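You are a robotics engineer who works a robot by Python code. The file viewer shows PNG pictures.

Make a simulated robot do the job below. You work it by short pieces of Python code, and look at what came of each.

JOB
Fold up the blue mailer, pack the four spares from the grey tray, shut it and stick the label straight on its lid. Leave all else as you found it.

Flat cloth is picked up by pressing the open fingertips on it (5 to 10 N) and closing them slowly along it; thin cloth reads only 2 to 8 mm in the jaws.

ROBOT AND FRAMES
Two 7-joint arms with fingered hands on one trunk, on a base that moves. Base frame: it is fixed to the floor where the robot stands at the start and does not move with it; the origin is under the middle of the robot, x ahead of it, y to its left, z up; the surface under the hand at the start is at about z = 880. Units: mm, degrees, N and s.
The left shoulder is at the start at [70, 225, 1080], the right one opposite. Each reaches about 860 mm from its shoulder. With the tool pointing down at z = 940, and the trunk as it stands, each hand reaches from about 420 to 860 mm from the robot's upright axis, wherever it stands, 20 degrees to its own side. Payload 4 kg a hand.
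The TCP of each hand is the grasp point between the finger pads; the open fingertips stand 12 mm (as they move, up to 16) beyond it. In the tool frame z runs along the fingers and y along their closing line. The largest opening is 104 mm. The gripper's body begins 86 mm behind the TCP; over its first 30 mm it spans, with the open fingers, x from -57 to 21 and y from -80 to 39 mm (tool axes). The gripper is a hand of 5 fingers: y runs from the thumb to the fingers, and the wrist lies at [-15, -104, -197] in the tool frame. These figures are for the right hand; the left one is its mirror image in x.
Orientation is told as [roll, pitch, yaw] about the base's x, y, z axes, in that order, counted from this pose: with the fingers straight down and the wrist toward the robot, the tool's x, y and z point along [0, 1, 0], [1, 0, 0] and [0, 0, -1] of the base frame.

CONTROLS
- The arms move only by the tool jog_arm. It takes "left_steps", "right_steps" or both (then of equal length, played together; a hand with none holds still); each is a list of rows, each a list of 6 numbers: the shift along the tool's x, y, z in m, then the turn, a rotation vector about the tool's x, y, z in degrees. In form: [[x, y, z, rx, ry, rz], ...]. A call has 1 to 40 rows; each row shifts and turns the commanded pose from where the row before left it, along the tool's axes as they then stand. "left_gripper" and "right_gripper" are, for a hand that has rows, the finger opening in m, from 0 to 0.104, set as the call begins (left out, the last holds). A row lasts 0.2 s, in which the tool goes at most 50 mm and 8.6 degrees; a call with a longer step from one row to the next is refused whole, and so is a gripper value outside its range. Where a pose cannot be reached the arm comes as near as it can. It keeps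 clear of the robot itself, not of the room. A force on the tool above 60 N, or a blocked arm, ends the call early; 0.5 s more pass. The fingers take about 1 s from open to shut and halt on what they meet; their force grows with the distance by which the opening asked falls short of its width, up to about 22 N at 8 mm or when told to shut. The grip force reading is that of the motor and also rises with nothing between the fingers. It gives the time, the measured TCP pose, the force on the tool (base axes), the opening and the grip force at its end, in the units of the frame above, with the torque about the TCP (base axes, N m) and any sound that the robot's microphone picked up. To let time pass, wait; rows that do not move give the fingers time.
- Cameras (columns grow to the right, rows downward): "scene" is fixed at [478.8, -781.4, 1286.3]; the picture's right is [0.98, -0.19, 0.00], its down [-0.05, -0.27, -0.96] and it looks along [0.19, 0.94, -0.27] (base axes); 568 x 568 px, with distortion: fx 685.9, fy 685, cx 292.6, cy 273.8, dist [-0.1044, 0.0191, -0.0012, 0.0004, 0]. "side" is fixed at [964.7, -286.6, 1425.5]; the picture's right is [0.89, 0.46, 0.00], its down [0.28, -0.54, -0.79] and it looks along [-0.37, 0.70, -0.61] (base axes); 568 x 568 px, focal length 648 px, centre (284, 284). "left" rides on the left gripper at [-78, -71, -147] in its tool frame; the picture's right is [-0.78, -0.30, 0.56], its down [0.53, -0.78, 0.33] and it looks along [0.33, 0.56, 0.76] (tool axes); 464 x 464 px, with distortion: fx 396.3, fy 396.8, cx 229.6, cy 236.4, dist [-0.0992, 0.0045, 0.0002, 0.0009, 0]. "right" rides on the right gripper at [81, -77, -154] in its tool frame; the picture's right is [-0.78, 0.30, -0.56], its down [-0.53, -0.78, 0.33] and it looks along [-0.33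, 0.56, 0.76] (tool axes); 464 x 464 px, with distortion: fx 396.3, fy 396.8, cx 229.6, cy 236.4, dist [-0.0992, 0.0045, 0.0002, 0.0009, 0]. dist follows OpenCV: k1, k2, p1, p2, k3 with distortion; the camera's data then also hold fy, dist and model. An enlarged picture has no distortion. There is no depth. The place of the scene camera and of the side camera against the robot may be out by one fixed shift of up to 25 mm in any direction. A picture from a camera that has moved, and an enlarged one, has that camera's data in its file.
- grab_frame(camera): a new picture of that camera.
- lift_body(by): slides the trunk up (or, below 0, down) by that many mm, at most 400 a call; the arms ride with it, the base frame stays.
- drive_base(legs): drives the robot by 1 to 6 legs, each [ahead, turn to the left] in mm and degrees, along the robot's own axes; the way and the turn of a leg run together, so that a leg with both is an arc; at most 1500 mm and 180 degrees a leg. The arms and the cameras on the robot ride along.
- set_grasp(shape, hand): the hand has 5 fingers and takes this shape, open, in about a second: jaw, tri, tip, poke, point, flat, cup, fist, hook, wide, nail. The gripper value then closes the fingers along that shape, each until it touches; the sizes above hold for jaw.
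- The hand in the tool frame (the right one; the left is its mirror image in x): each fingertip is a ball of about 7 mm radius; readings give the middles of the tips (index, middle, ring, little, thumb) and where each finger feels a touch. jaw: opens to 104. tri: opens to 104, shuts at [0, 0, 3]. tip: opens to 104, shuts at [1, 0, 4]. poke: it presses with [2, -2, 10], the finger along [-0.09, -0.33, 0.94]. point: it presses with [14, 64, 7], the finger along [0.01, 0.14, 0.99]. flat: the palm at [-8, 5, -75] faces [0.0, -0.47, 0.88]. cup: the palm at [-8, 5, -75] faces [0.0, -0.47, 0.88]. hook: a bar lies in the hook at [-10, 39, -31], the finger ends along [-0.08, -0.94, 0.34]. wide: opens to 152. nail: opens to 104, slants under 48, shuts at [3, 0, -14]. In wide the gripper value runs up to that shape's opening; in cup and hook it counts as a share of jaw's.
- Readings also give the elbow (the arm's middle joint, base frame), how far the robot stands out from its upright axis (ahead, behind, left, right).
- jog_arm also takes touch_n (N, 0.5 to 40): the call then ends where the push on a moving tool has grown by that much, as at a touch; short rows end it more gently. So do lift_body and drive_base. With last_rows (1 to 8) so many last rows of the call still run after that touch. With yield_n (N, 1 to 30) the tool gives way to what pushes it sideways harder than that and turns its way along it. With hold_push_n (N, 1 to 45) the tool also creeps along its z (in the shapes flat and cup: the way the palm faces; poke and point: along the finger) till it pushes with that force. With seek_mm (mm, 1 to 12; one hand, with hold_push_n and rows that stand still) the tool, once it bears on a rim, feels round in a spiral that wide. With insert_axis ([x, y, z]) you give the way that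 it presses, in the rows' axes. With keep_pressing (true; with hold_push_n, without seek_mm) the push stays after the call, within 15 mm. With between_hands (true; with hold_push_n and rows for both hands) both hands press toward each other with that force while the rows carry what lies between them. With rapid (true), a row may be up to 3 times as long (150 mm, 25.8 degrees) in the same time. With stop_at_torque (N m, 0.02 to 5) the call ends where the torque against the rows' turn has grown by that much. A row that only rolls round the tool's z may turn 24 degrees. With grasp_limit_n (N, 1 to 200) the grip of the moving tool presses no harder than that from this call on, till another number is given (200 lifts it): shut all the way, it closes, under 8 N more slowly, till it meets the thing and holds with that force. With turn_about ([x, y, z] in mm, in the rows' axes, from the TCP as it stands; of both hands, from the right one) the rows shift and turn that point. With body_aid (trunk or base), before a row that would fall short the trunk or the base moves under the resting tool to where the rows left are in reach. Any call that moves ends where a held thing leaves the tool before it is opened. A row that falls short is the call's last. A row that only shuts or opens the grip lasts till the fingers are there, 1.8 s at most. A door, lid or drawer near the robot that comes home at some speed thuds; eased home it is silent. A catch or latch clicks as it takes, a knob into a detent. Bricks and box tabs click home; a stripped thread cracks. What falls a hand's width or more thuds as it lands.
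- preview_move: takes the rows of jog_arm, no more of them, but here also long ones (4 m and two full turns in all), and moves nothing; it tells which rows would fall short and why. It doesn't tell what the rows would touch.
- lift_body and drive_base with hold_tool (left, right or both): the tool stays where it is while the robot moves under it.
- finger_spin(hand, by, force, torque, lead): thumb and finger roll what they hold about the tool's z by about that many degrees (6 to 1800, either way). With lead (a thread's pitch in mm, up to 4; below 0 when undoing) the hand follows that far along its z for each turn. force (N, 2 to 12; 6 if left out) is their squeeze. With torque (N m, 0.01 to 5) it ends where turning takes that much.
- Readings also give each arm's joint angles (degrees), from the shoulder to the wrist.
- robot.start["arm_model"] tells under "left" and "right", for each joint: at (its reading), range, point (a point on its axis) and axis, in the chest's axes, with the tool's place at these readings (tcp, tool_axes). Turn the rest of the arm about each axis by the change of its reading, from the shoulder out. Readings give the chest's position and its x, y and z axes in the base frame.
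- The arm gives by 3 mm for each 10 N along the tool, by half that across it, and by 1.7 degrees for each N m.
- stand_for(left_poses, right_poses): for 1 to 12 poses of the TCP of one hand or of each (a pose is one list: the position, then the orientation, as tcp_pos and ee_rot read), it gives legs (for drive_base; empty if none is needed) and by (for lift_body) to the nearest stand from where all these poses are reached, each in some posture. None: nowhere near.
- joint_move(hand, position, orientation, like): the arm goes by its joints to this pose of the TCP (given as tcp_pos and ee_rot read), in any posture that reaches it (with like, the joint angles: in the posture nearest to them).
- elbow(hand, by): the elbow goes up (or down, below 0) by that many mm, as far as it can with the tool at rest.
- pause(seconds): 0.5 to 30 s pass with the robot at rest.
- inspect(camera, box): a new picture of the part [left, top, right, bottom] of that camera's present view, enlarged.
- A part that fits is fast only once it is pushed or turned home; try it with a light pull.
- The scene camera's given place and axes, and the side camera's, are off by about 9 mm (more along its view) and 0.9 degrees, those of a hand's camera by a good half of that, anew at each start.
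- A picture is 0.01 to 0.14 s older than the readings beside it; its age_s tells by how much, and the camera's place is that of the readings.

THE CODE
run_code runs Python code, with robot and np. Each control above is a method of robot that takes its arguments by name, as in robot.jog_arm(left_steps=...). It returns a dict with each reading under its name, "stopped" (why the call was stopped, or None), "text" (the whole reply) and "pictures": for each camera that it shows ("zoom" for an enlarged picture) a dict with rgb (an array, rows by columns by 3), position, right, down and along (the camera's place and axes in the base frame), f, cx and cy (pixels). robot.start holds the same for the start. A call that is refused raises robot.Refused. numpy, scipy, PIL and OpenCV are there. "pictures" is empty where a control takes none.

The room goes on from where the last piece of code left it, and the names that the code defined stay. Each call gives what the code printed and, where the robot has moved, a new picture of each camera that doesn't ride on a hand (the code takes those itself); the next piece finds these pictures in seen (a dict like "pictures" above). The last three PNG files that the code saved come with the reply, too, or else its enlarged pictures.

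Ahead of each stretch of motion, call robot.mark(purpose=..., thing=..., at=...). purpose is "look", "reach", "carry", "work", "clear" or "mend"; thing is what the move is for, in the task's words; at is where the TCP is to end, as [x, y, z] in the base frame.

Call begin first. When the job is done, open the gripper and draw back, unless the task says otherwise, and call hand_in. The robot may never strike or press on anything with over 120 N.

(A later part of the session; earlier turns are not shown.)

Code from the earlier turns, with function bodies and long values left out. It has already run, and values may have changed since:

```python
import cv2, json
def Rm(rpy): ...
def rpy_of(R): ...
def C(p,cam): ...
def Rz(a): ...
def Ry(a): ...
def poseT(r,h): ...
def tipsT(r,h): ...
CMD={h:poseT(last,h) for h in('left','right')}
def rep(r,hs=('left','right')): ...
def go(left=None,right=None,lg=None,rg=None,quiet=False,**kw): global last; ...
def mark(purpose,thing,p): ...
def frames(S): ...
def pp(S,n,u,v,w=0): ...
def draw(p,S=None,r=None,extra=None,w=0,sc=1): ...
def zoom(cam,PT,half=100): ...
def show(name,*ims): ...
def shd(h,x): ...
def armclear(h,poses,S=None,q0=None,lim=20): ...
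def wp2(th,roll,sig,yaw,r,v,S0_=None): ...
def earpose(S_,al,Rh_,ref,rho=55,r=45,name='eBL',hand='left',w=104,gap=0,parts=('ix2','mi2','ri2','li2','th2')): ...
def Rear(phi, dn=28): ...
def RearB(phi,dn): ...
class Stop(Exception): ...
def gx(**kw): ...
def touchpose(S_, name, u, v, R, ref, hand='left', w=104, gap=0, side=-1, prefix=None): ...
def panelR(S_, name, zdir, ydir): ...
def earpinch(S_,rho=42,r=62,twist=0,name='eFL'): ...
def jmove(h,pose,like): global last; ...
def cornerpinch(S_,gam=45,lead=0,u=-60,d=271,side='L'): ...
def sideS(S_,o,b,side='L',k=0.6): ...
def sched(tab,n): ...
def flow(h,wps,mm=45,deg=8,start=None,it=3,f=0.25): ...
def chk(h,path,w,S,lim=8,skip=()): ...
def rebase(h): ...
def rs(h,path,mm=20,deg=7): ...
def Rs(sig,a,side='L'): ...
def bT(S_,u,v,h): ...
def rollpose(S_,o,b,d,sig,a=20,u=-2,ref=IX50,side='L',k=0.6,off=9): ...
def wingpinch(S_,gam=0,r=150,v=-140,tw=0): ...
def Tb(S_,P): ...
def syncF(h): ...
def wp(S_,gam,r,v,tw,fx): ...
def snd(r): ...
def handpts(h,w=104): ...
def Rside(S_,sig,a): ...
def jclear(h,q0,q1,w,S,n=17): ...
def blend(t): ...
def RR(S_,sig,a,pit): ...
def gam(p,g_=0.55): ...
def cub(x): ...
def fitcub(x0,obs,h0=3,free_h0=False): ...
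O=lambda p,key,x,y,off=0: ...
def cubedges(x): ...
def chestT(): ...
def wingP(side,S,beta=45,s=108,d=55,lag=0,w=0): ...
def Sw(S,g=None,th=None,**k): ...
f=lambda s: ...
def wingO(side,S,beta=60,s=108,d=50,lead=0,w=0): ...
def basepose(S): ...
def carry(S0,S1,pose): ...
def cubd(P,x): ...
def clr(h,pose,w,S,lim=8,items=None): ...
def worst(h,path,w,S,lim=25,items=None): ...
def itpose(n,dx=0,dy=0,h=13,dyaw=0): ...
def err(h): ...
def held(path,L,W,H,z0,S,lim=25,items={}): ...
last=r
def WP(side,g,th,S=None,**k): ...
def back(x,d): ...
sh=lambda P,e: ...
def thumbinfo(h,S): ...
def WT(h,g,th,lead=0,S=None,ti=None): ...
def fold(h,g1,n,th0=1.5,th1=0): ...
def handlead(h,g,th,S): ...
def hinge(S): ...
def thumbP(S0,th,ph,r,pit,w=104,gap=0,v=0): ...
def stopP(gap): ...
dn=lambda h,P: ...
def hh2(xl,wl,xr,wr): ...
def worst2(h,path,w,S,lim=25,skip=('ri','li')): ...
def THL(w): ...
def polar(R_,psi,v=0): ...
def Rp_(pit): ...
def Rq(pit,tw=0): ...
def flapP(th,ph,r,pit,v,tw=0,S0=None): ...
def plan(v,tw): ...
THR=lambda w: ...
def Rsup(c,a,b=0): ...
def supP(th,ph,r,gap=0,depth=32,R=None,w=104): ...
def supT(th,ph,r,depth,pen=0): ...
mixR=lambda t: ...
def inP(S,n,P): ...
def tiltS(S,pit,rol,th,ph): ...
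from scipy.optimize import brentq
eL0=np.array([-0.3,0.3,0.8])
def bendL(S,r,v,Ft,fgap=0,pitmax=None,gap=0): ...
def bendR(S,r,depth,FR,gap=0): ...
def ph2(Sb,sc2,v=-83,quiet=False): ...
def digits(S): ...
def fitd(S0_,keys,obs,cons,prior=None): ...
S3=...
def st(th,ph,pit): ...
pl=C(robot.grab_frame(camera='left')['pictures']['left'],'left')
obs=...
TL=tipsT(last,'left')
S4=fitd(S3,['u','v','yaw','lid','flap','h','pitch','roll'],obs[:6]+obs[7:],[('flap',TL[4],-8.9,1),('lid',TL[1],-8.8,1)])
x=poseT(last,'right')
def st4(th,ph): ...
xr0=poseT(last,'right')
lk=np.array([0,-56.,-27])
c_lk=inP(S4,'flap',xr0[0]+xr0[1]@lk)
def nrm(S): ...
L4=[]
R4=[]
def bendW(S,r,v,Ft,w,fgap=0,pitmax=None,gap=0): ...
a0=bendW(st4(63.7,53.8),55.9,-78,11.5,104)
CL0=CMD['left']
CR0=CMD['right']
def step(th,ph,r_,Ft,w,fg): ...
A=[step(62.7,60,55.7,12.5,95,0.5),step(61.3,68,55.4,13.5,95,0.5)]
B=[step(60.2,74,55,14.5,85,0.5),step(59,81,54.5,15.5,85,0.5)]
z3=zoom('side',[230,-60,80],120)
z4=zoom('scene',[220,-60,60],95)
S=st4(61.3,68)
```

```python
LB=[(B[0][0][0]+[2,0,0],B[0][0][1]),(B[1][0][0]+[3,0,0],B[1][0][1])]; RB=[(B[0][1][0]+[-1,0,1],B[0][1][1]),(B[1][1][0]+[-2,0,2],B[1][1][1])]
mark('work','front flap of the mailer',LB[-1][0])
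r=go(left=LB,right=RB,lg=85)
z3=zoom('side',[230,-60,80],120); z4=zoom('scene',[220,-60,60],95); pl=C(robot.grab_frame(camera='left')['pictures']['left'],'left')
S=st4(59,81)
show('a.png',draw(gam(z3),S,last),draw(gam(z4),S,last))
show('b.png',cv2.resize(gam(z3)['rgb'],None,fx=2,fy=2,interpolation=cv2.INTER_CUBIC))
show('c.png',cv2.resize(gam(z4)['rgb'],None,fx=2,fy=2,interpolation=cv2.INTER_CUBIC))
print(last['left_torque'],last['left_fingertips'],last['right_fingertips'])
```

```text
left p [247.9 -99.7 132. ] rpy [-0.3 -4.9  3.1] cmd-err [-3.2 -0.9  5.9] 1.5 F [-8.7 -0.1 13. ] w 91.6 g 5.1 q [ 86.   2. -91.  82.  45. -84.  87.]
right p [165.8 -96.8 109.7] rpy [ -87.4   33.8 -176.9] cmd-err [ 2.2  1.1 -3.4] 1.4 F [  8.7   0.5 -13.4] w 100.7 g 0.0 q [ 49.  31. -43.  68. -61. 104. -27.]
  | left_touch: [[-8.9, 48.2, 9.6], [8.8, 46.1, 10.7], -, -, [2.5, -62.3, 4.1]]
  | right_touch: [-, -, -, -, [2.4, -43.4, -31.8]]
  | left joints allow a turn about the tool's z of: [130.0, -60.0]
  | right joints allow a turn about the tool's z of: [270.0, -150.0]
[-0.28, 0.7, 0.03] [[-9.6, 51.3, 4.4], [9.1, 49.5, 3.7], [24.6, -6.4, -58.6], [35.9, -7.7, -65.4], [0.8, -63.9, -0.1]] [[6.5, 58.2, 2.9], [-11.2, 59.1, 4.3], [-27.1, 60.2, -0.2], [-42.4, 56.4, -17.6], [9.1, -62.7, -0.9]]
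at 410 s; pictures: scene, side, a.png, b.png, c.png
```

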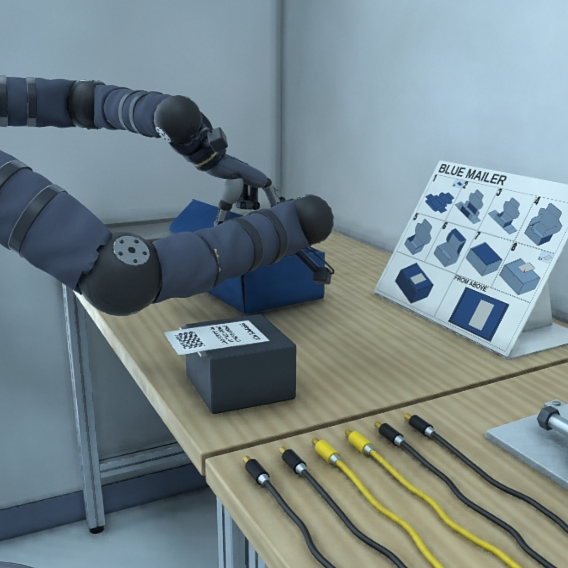

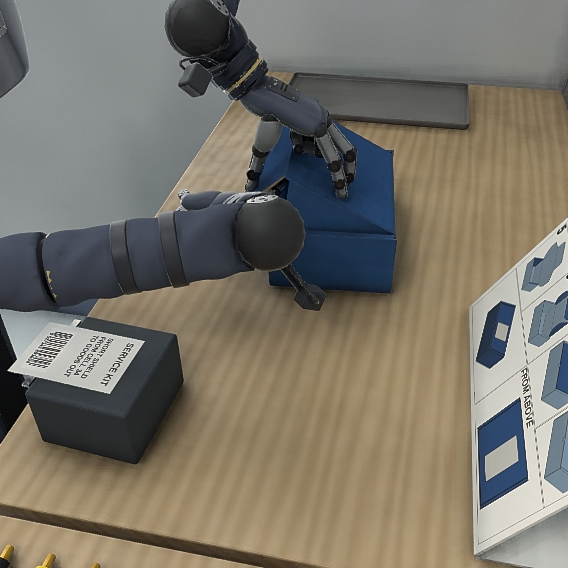

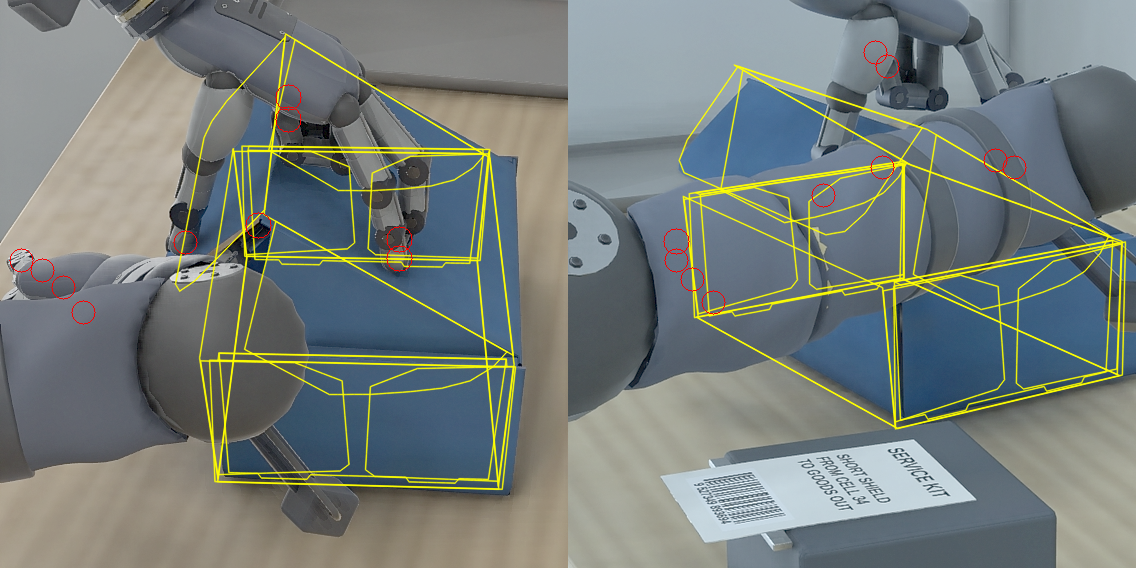

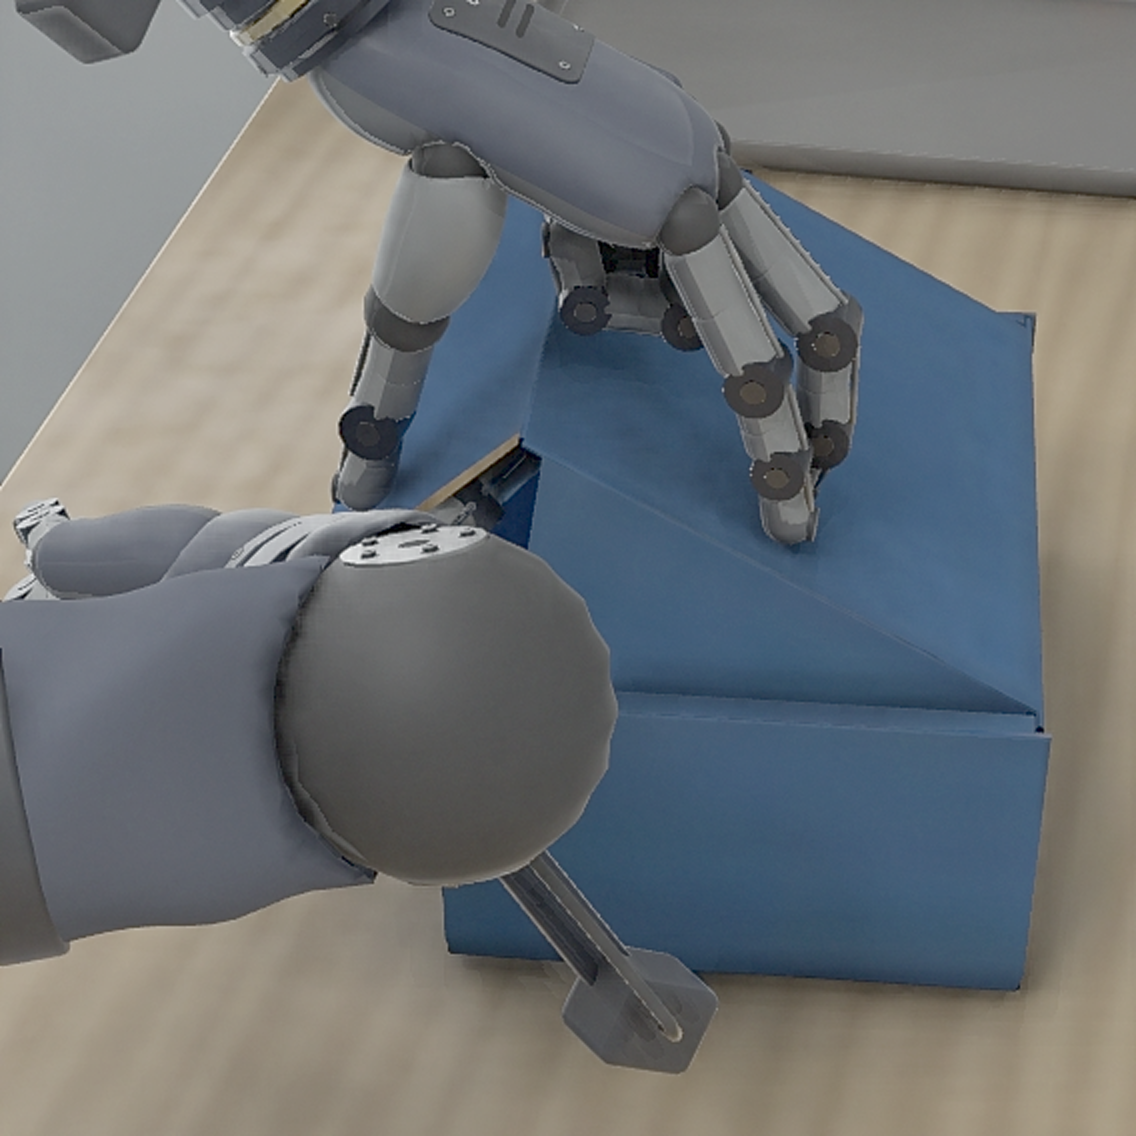

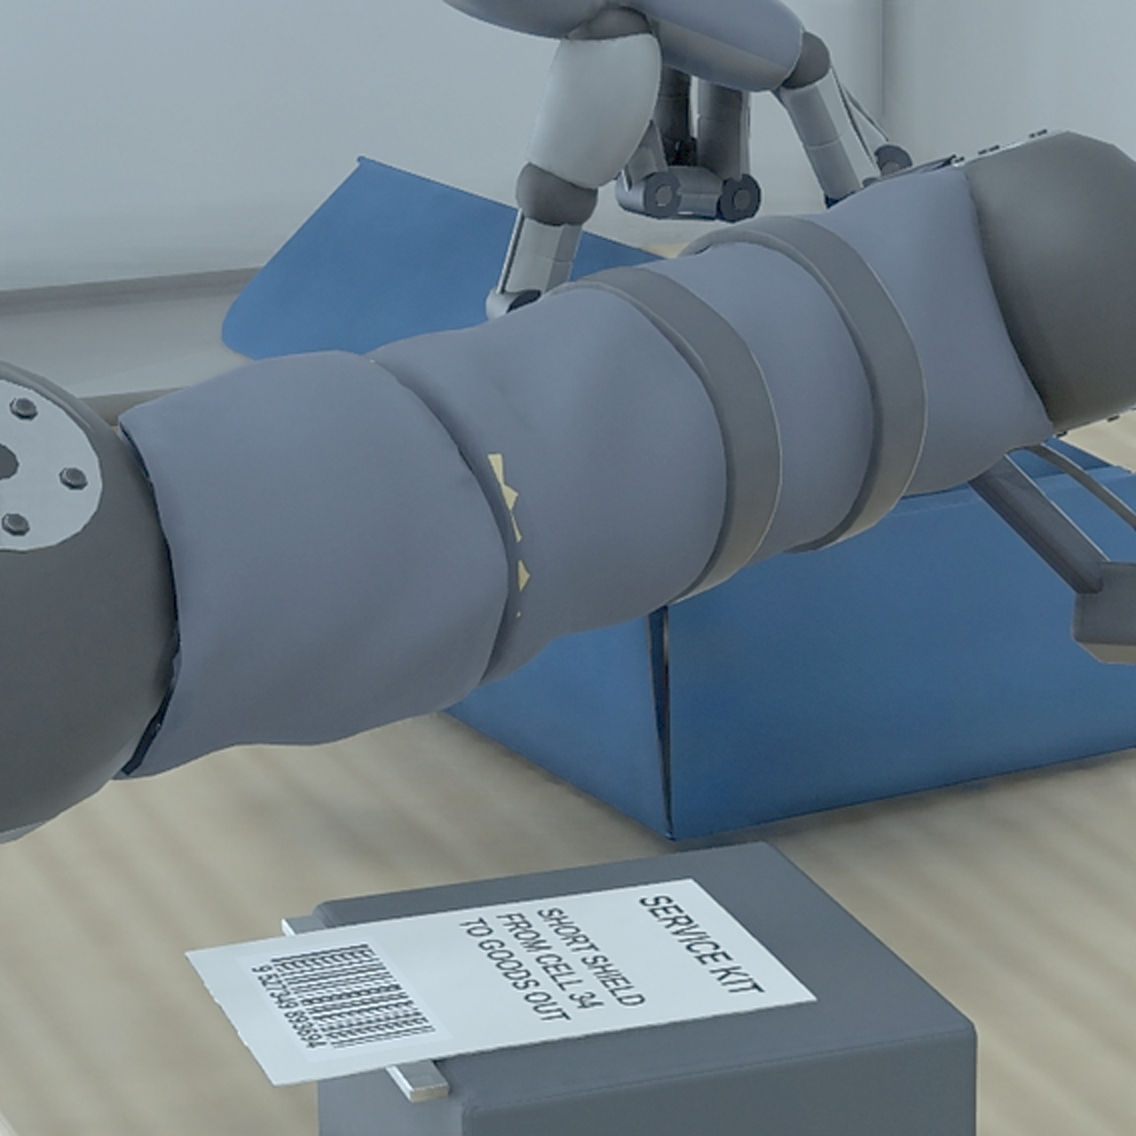

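```python
obs=[(z3,'outR',79.9,-121.9,1020/2,990/2),(z3,'outR',-79.9,-121.9,449/2,952/2),(z3,'outR',79.9,-204.5,1050/2,738/2),(z3,'lid',313.87,-110.9,522/2,446/2),(z3,'lid',160.39,-110.9,1037/2,713/2),(z3,'back',160.39,119.4,1032/2,315/2),
     (z4,'outR',-79.9,-121.9,673/2,839/2),(z4,'flap',389.9,85.6,224/2,342/2),(z4,'lid',313.87,110.9,359/2,158/2)]
TL=tipsT(last,'left'); TR=tipsT(last,'right')
S5=fitd(S4,['u','v','yaw','lid','flap','h','pitch','roll'],obs,[('flap',TL[4],-8.9,1),('lid',TL[1],-8.8,1)])
digits(S5)
for u_,v_ in[(-78.5,-122),(-78.5,122),(78,-122),(78,122)]: print(pp(S5,'base',u_,v_,0).round(1))
show('a.png',draw(gam(z3),S5,last),draw(gam(z4),S5,last))
show('b.png',draw(gam(pl),S5,last,sc=2))
x=poseT(last,'right'); print(inP(S5,'flap',x[0]+x[1]@[2.4,-43.4,-31.8])-[313.87,0,0])
```

```text
{'u': 279.1, 'v': -14.4, 'yaw': 5.4, 'lid': 63.2, 'flap': 67.9, 'h': 2.2, 'pitch': 0.3, 'roll': -0.2} res 2.5 [ 2.9 -0.4]
left [array([ 54.6, -78.9,  -6. ])] [array([-73.2, -94.2,  -9.2]), array([-72. , -75.4,  -9.2])]
right [array([ 18.1, -75.4,  11.5])] 
[ 212.5 -143.3    3.6]
[189.4  99.6   2.8]
[ 368.3 -128.5    4.5]
[345.2 114.4   3.7]
[  37.3 -105.1    0.5]
at 410 s; pictures: a.png, b.png
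```

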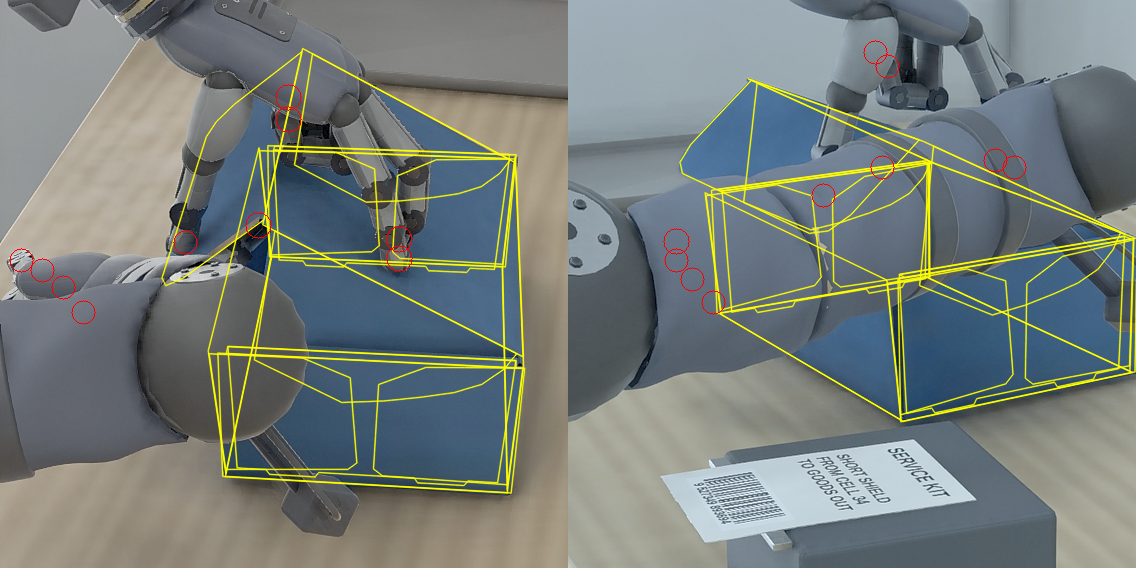

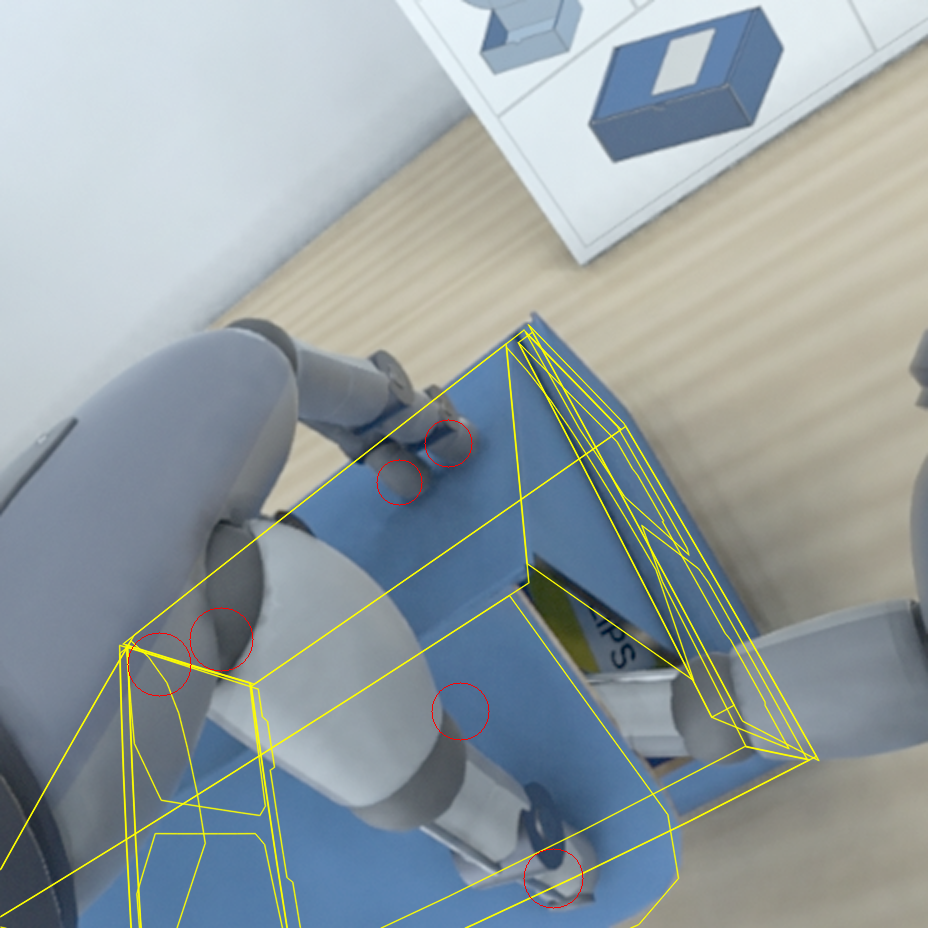

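```python
nin=-nrm(S5); vv=Rz(S5['yaw'])@[0,1,0]; CL0=CMD['left']; CR0=CMD['right']
Rw=[(CR0[0]+a*nin-b*vv,CR0[1]) for a,b in[(5,2),(10,12),(11,32),(11,54)]]
Lw=[(CL0[0]+np.array(d),CL0[1]) for d in[(-2.5,0,2.5),(-5,0,5),(-5,0,5),(-5,0,5)]]
print(armclear('right',Rw,None,lim=40),worst('right',Rw[1:],104,S5,lim=15))
mark('clear','front flap of the mailer',Rw[-1][0])
r=go(left=Lw,right=Rw)
z3=zoom('side',[230,-60,80],120); z4=zoom('scene',[240,-60,60],95); pl=C(robot.grab_frame(camera='left')['pictures']['left'],'left'); pr=C(robot.grab_frame(camera='right')['pictures']['right'],'right')
show('a.png',draw(gam(z3),S5,last),draw(gam(z4),S5,last))
show('b.png',cv2.resize(gam(z3)['rgb'],None,fx=2,fy=2,interpolation=cv2.INTER_CUBIC))
show('c.png',cv2.resize(gam(z4)['rgb'],None,fx=2,fy=2,interpolation=cv2.INTER_CUBIC))
print(last['left_torque'],last['left_fingertips'],last['right_fingertips'])
```

```text
{} {'lid': (12, 'th2', 0), 'flap': (-6, 'th1', 0), 'wR': (5, 'th2', 1)}
left p [247.7 -97.9 132.6] rpy [-0.1 -6.   3.3] cmd-err [1.6 0.9 1.5] 0.4 F [0.2 0.2 0.6] w 80.9 g 0.0 q [ 86.   2. -92.  83.  44. -85.  88.]
right p [ 175.9 -151.4   99.9] rpy [ -86.5   35.1 -176.4] cmd-err [ 0.1 -0.4 -4.8] 0.2 F [0.3 0.  0.1] w 104.5 g 0.1 q [ 52.  35. -47.  62. -59. 108. -35.]
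  | left_touch: [-, -, -, -, [-0.6, -42.1, 9.8]]
  | left joints allow a turn about the tool's z of: [140.0, -60.0]
  | right joints allow a turn about the tool's z of: [30.0, -150.0]
[-0.06, 0.05, -0.01] [[-7.6, 46.6, 4.4], [9.0, 47.4, 4.2], [25.2, -5.6, -63.3], [36.6, -6.7, -69.3], [0.7, -44.5, 4.1]] [[6.5, 58.2, 2.9], [-11.2, 59.1, 4.3], [-27.1, 60.2, -0.2], [-42.4, 56.4, -17.6], [0.2, -59.2, 1.8]]
at 413 s; pictures: scene, side, a.png, b.png, c.png
```

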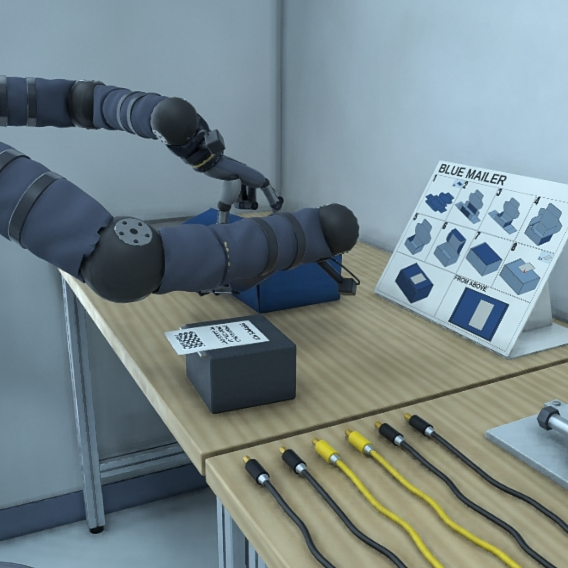

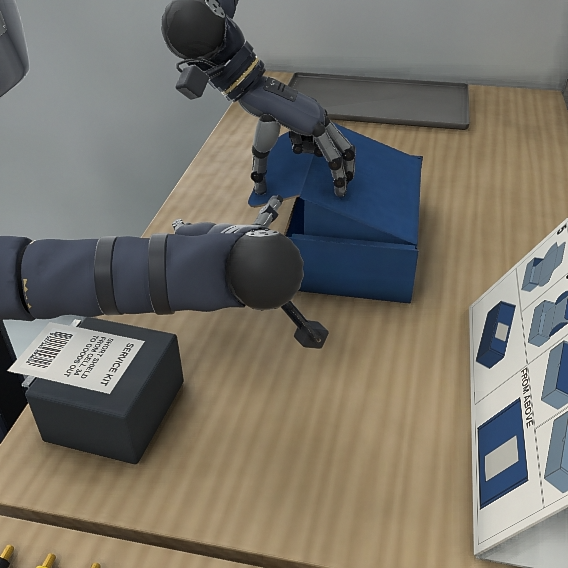

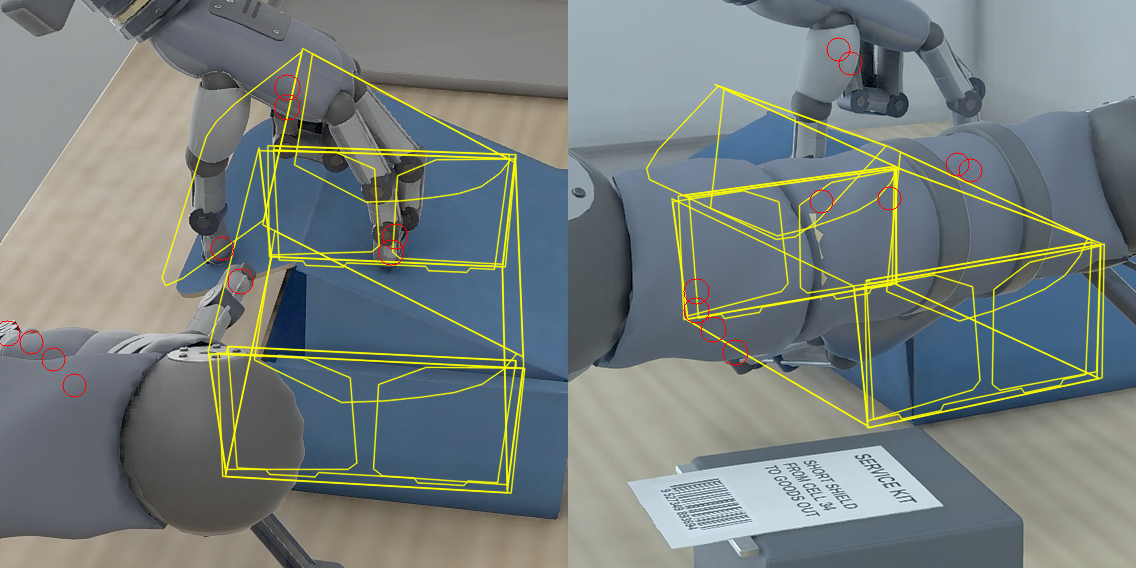

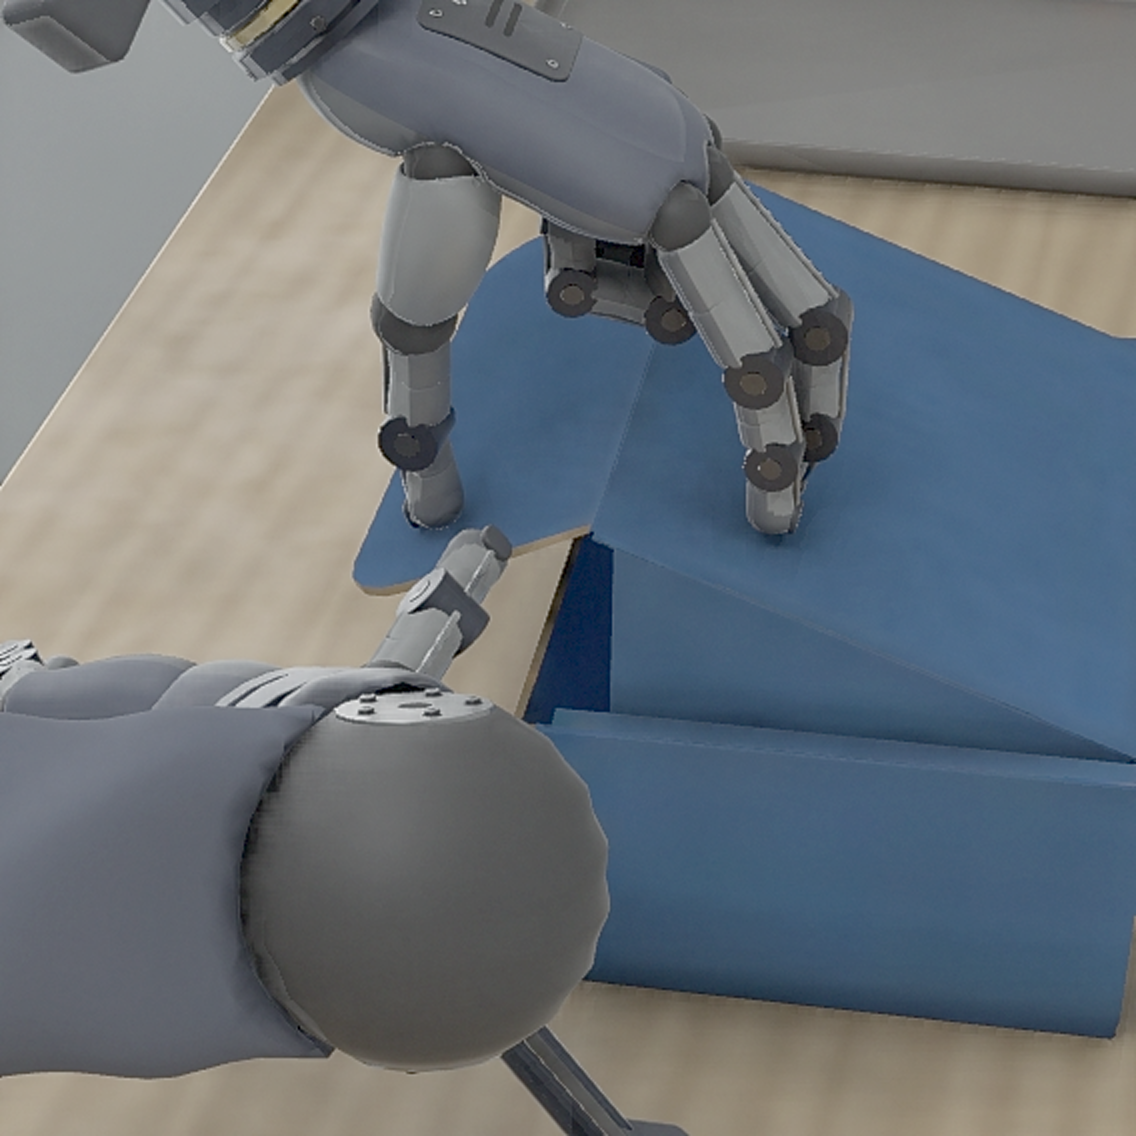

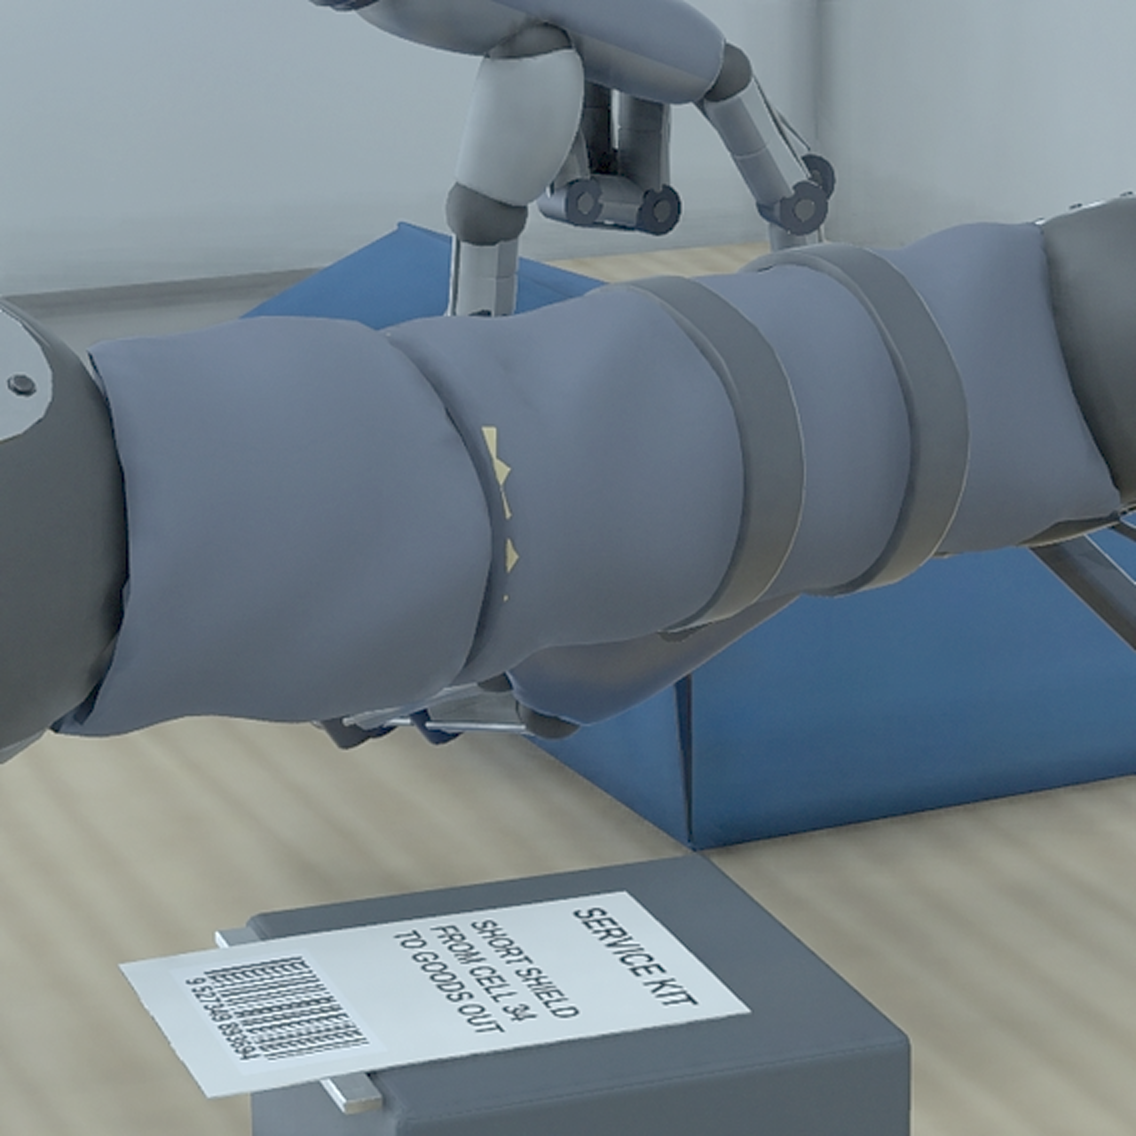

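```python
z3=zoom('side',[290,-60,80],120); z4=zoom('scene',[290,-60,60],95)
show('a.png',cv2.resize(gam(z3)['rgb'],None,fx=2,fy=2,interpolation=cv2.INTER_CUBIC))
show('b.png',cv2.resize(gam(z4)['rgb'],None,fx=2,fy=2,interpolation=cv2.INTER_CUBIC))
show('c.png',cv2.resize(gam(pl)['rgb'],None,fx=1.5,fy=1.5,interpolation=cv2.INTER_CUBIC),cv2.resize(gam(pr)['rgb'],None,fx=1.5,fy=1.5,interpolation=cv2.INTER_CUBIC))
```

```text
at 413 s; pictures: a.png, b.png, c.png
```

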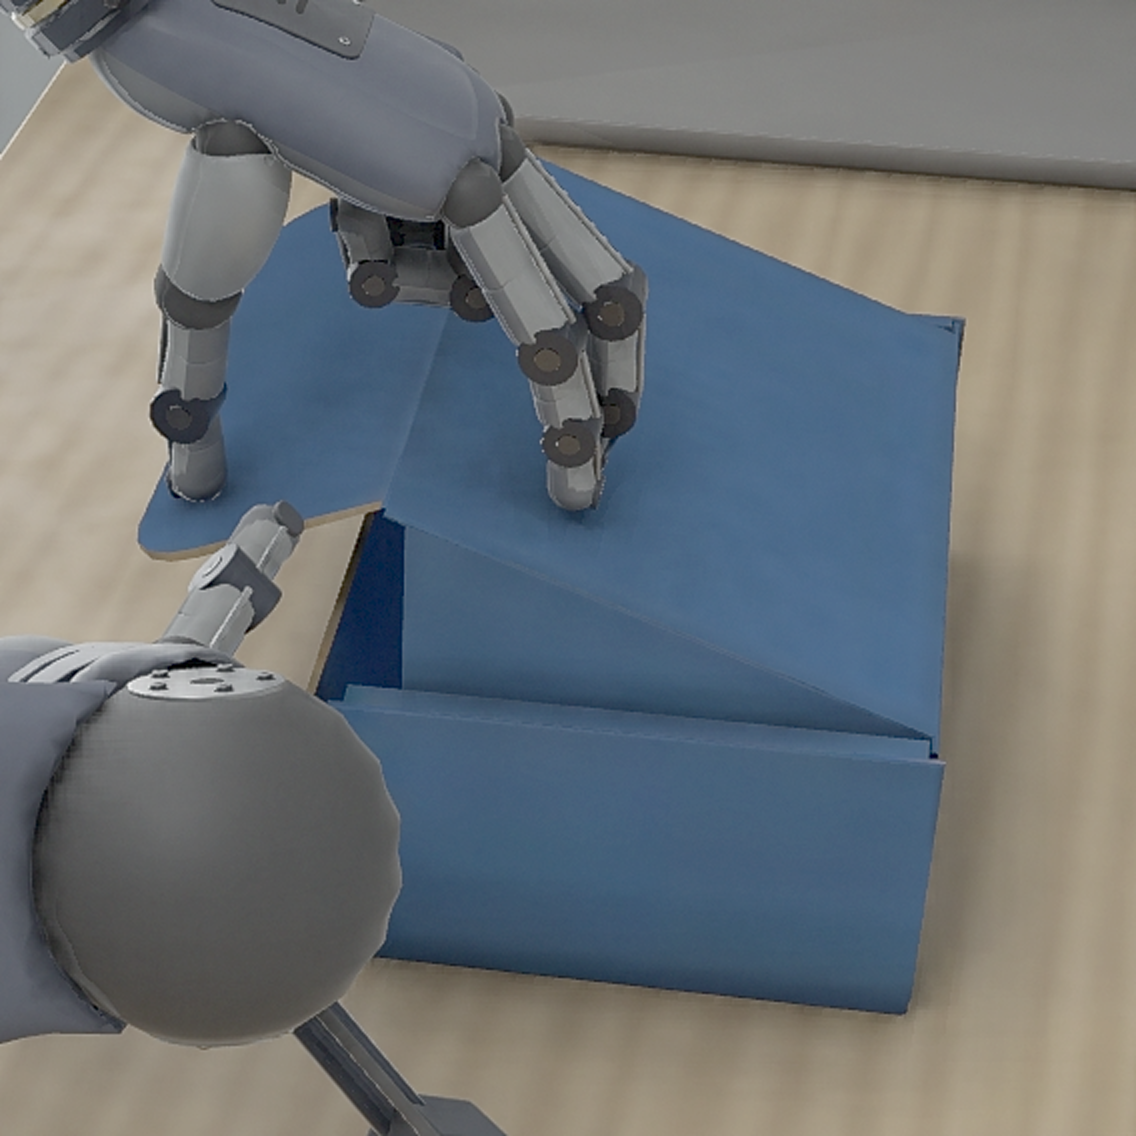

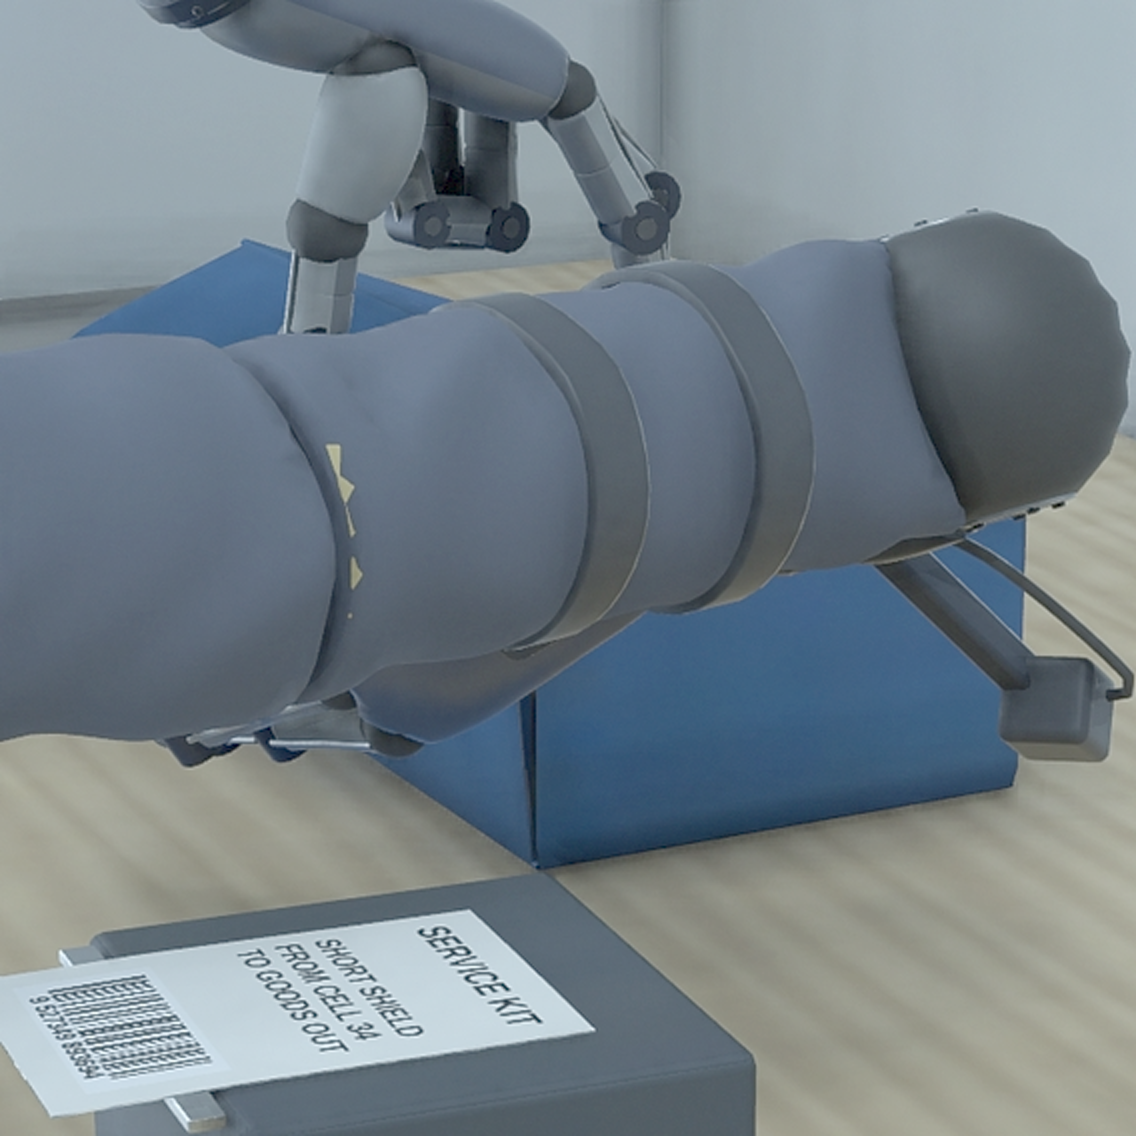

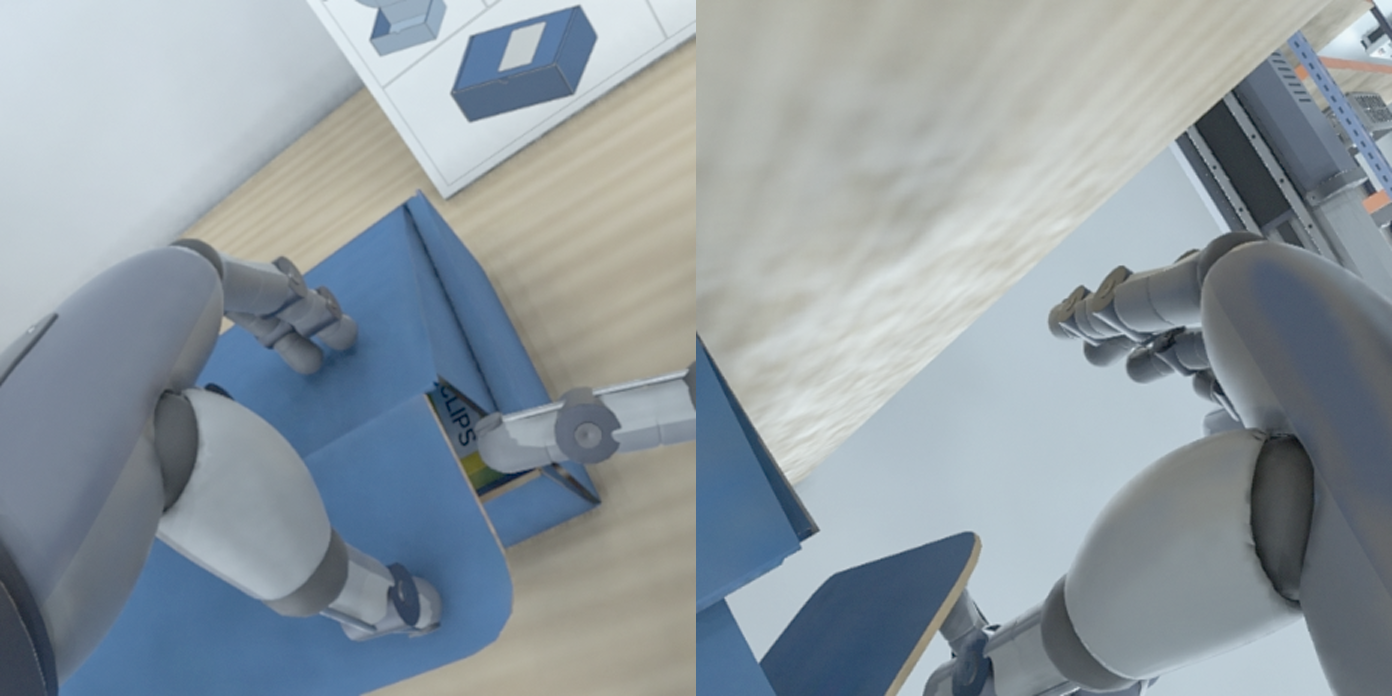

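```python
obs=[(z3,'outR',79.9,-121.9,907/2,1012/2),(z3,'outR',79.9,-204.5,944/2,765/2),(z3,'lid',313.87,-110.9,384/2,514/2),(z3,'lid',160.39,-110.9,932/2,738/2),(z3,'back',160.39,119.4,962/2,321/2),(z3,'flap',384,-99.5,144/2,550/2),(z3,'rimR',-75.5,-210.9,349/2,688/2),
     (z4,'outR',-79.9,-121.9,538/2,867/2),(z4,'outR',79.9,-121.9,1014/2,785/2),(z4,'lid',313.87,110.9,245/2,242/2)]
obsH=[(pl,'outR',-79.9,-121.9,600/1.5,502/1.5),(pl,'outR',79.9,-204.5,421/1.5,192/1.5),(pl,'flap',313.87,-106,428/1.5,394/1.5),(pl,'flap',384,-99.5,511/1.5,608/1.5)]
TL=tipsT(last,'left'); TR=tipsT(last,'right')
S6=fitd(Sw(S5,88,71,flap=41,h=0,pitch=0,roll=0,u=312),['u','v','yaw','lid','flap'],obs,[('flap',TL[4],-8.9,1)])
S6b=fitd(S6,['u','v','yaw','lid','flap'],obs+obsH,[('flap',TL[4],-8.9,1)])
digits(S6)
show('a.png',draw(gam(z3),S6,last),draw(gam(z4),S6,last))
show('b.png',draw(gam(pl),S6,last,sc=1.5),draw(gam(pr),S6,last,sc=1.5))
```

```text
{'u': 314.1, 'v': -20.6, 'yaw': 1.2, 'lid': 71.4, 'flap': 40.6} res 2.5 [2.8]
{'u': 314.4, 'v': -22.9, 'yaw': 1.7, 'lid': 70.8, 'flap': 41.8} res 5.1 [3.3]
left [array([ 47.6, -76.8,  -6.1])] [array([-42.4, -81.9, -12.8]), array([-42.5, -65.2, -13.1])]
right [array([  25.9, -124.1,   -8.3])]
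at 413 s; pictures: a.png, b.png
```

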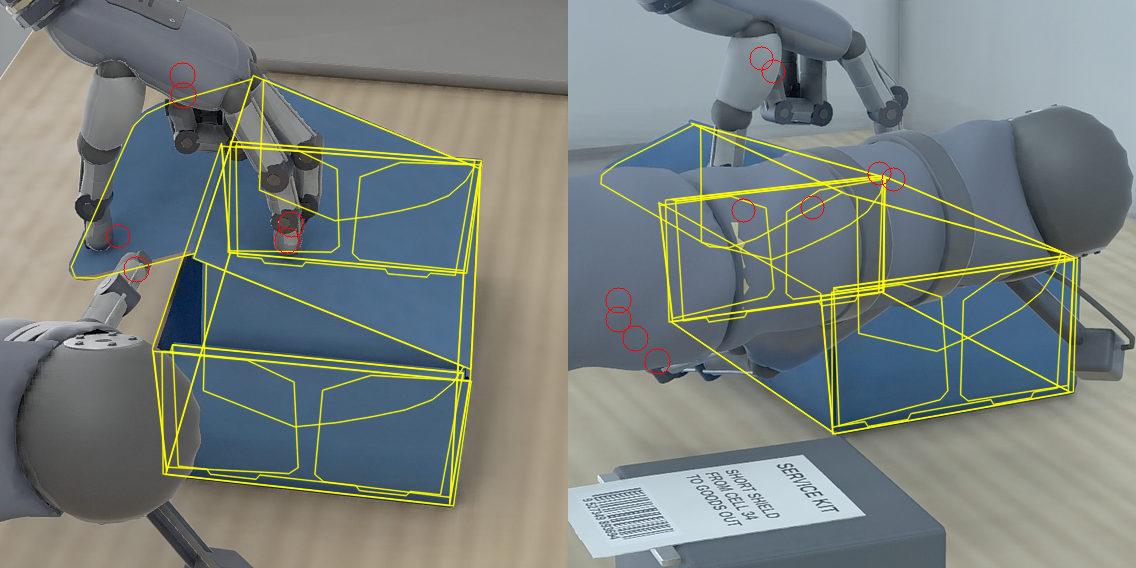

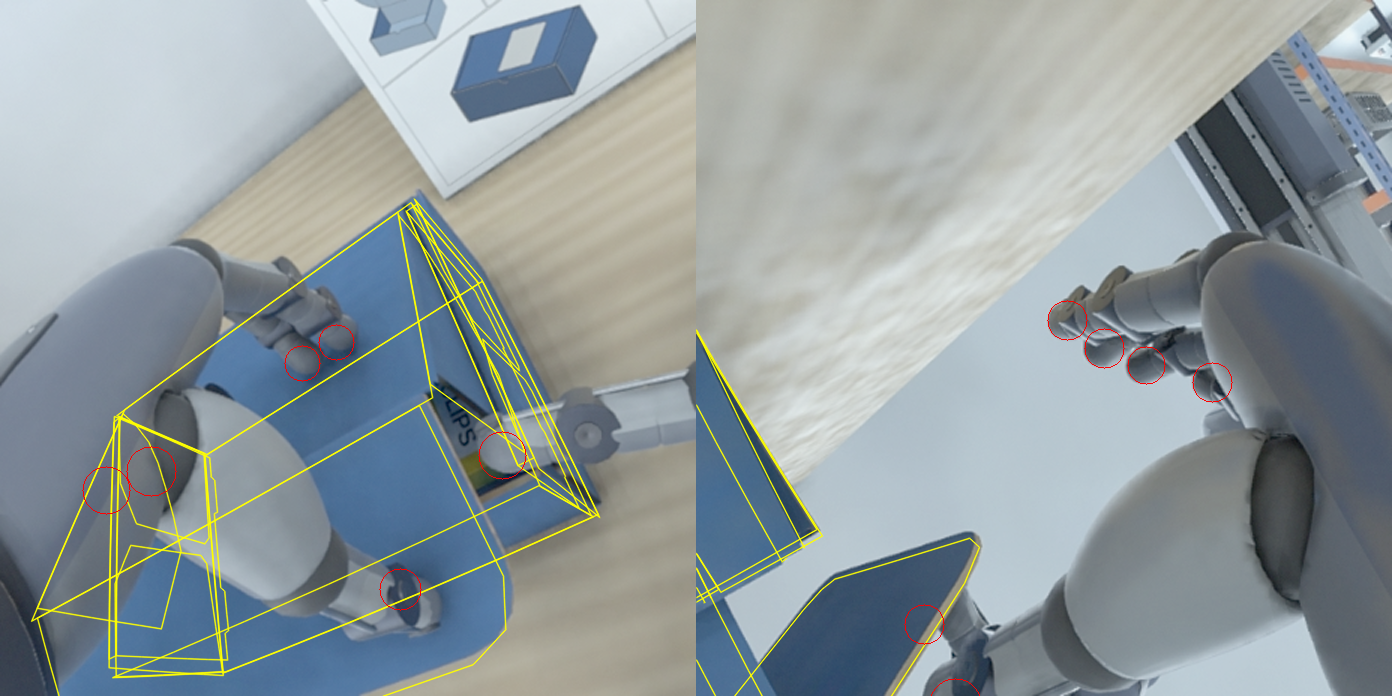

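```python
last=robot.pause(seconds=0.5); rep(last); print(last['left_fingertips'],last['left_torque'])
digits(S6)
z3=zoom('side',[290,-60,80],120)
show('a.png',draw(gam(z3),S6,last))
```

```text
left p [247.6 -98.  132.4] rpy [-0.1 -5.9  3.3] cmd-err [1.5 0.9 1.3] 0.5 F [-0.3 -0.9  0.8] w 87.7 g 0.0 q [ 86.   2. -92.  83.  44. -85.  88.]
right p [ 175.9 -151.1  100.1] rpy [ -86.5   35.1 -176.3] cmd-err [ 0.1 -0.2 -4.6] 0.3 F [ 0.6 -0.1 -0.1] w 104.5 g 0.0 q [ 52.  35. -47.  62. -59. 108. -35.]
  | left_touch: [-, -, -, -, [-0.8, -50.5, 10.0]]
[[-7.9, 49.2, 4.2], [9.5, 49.0, 4.1], [25.0, -6.9, -55.0], [35.8, -7.7, -61.8], [0.1, -52.5, 3.6]] [-0.03, 0.04, 0.0]
left [array([ 55.3, -77.8,  -8.6])] [array([-44.7, -82.1, -13.8]), array([-43.9, -64.8, -13.6])]
right [array([  25.9, -123.8,   -8.5])]
at 413 s; pictures: scene, side, a.png
```

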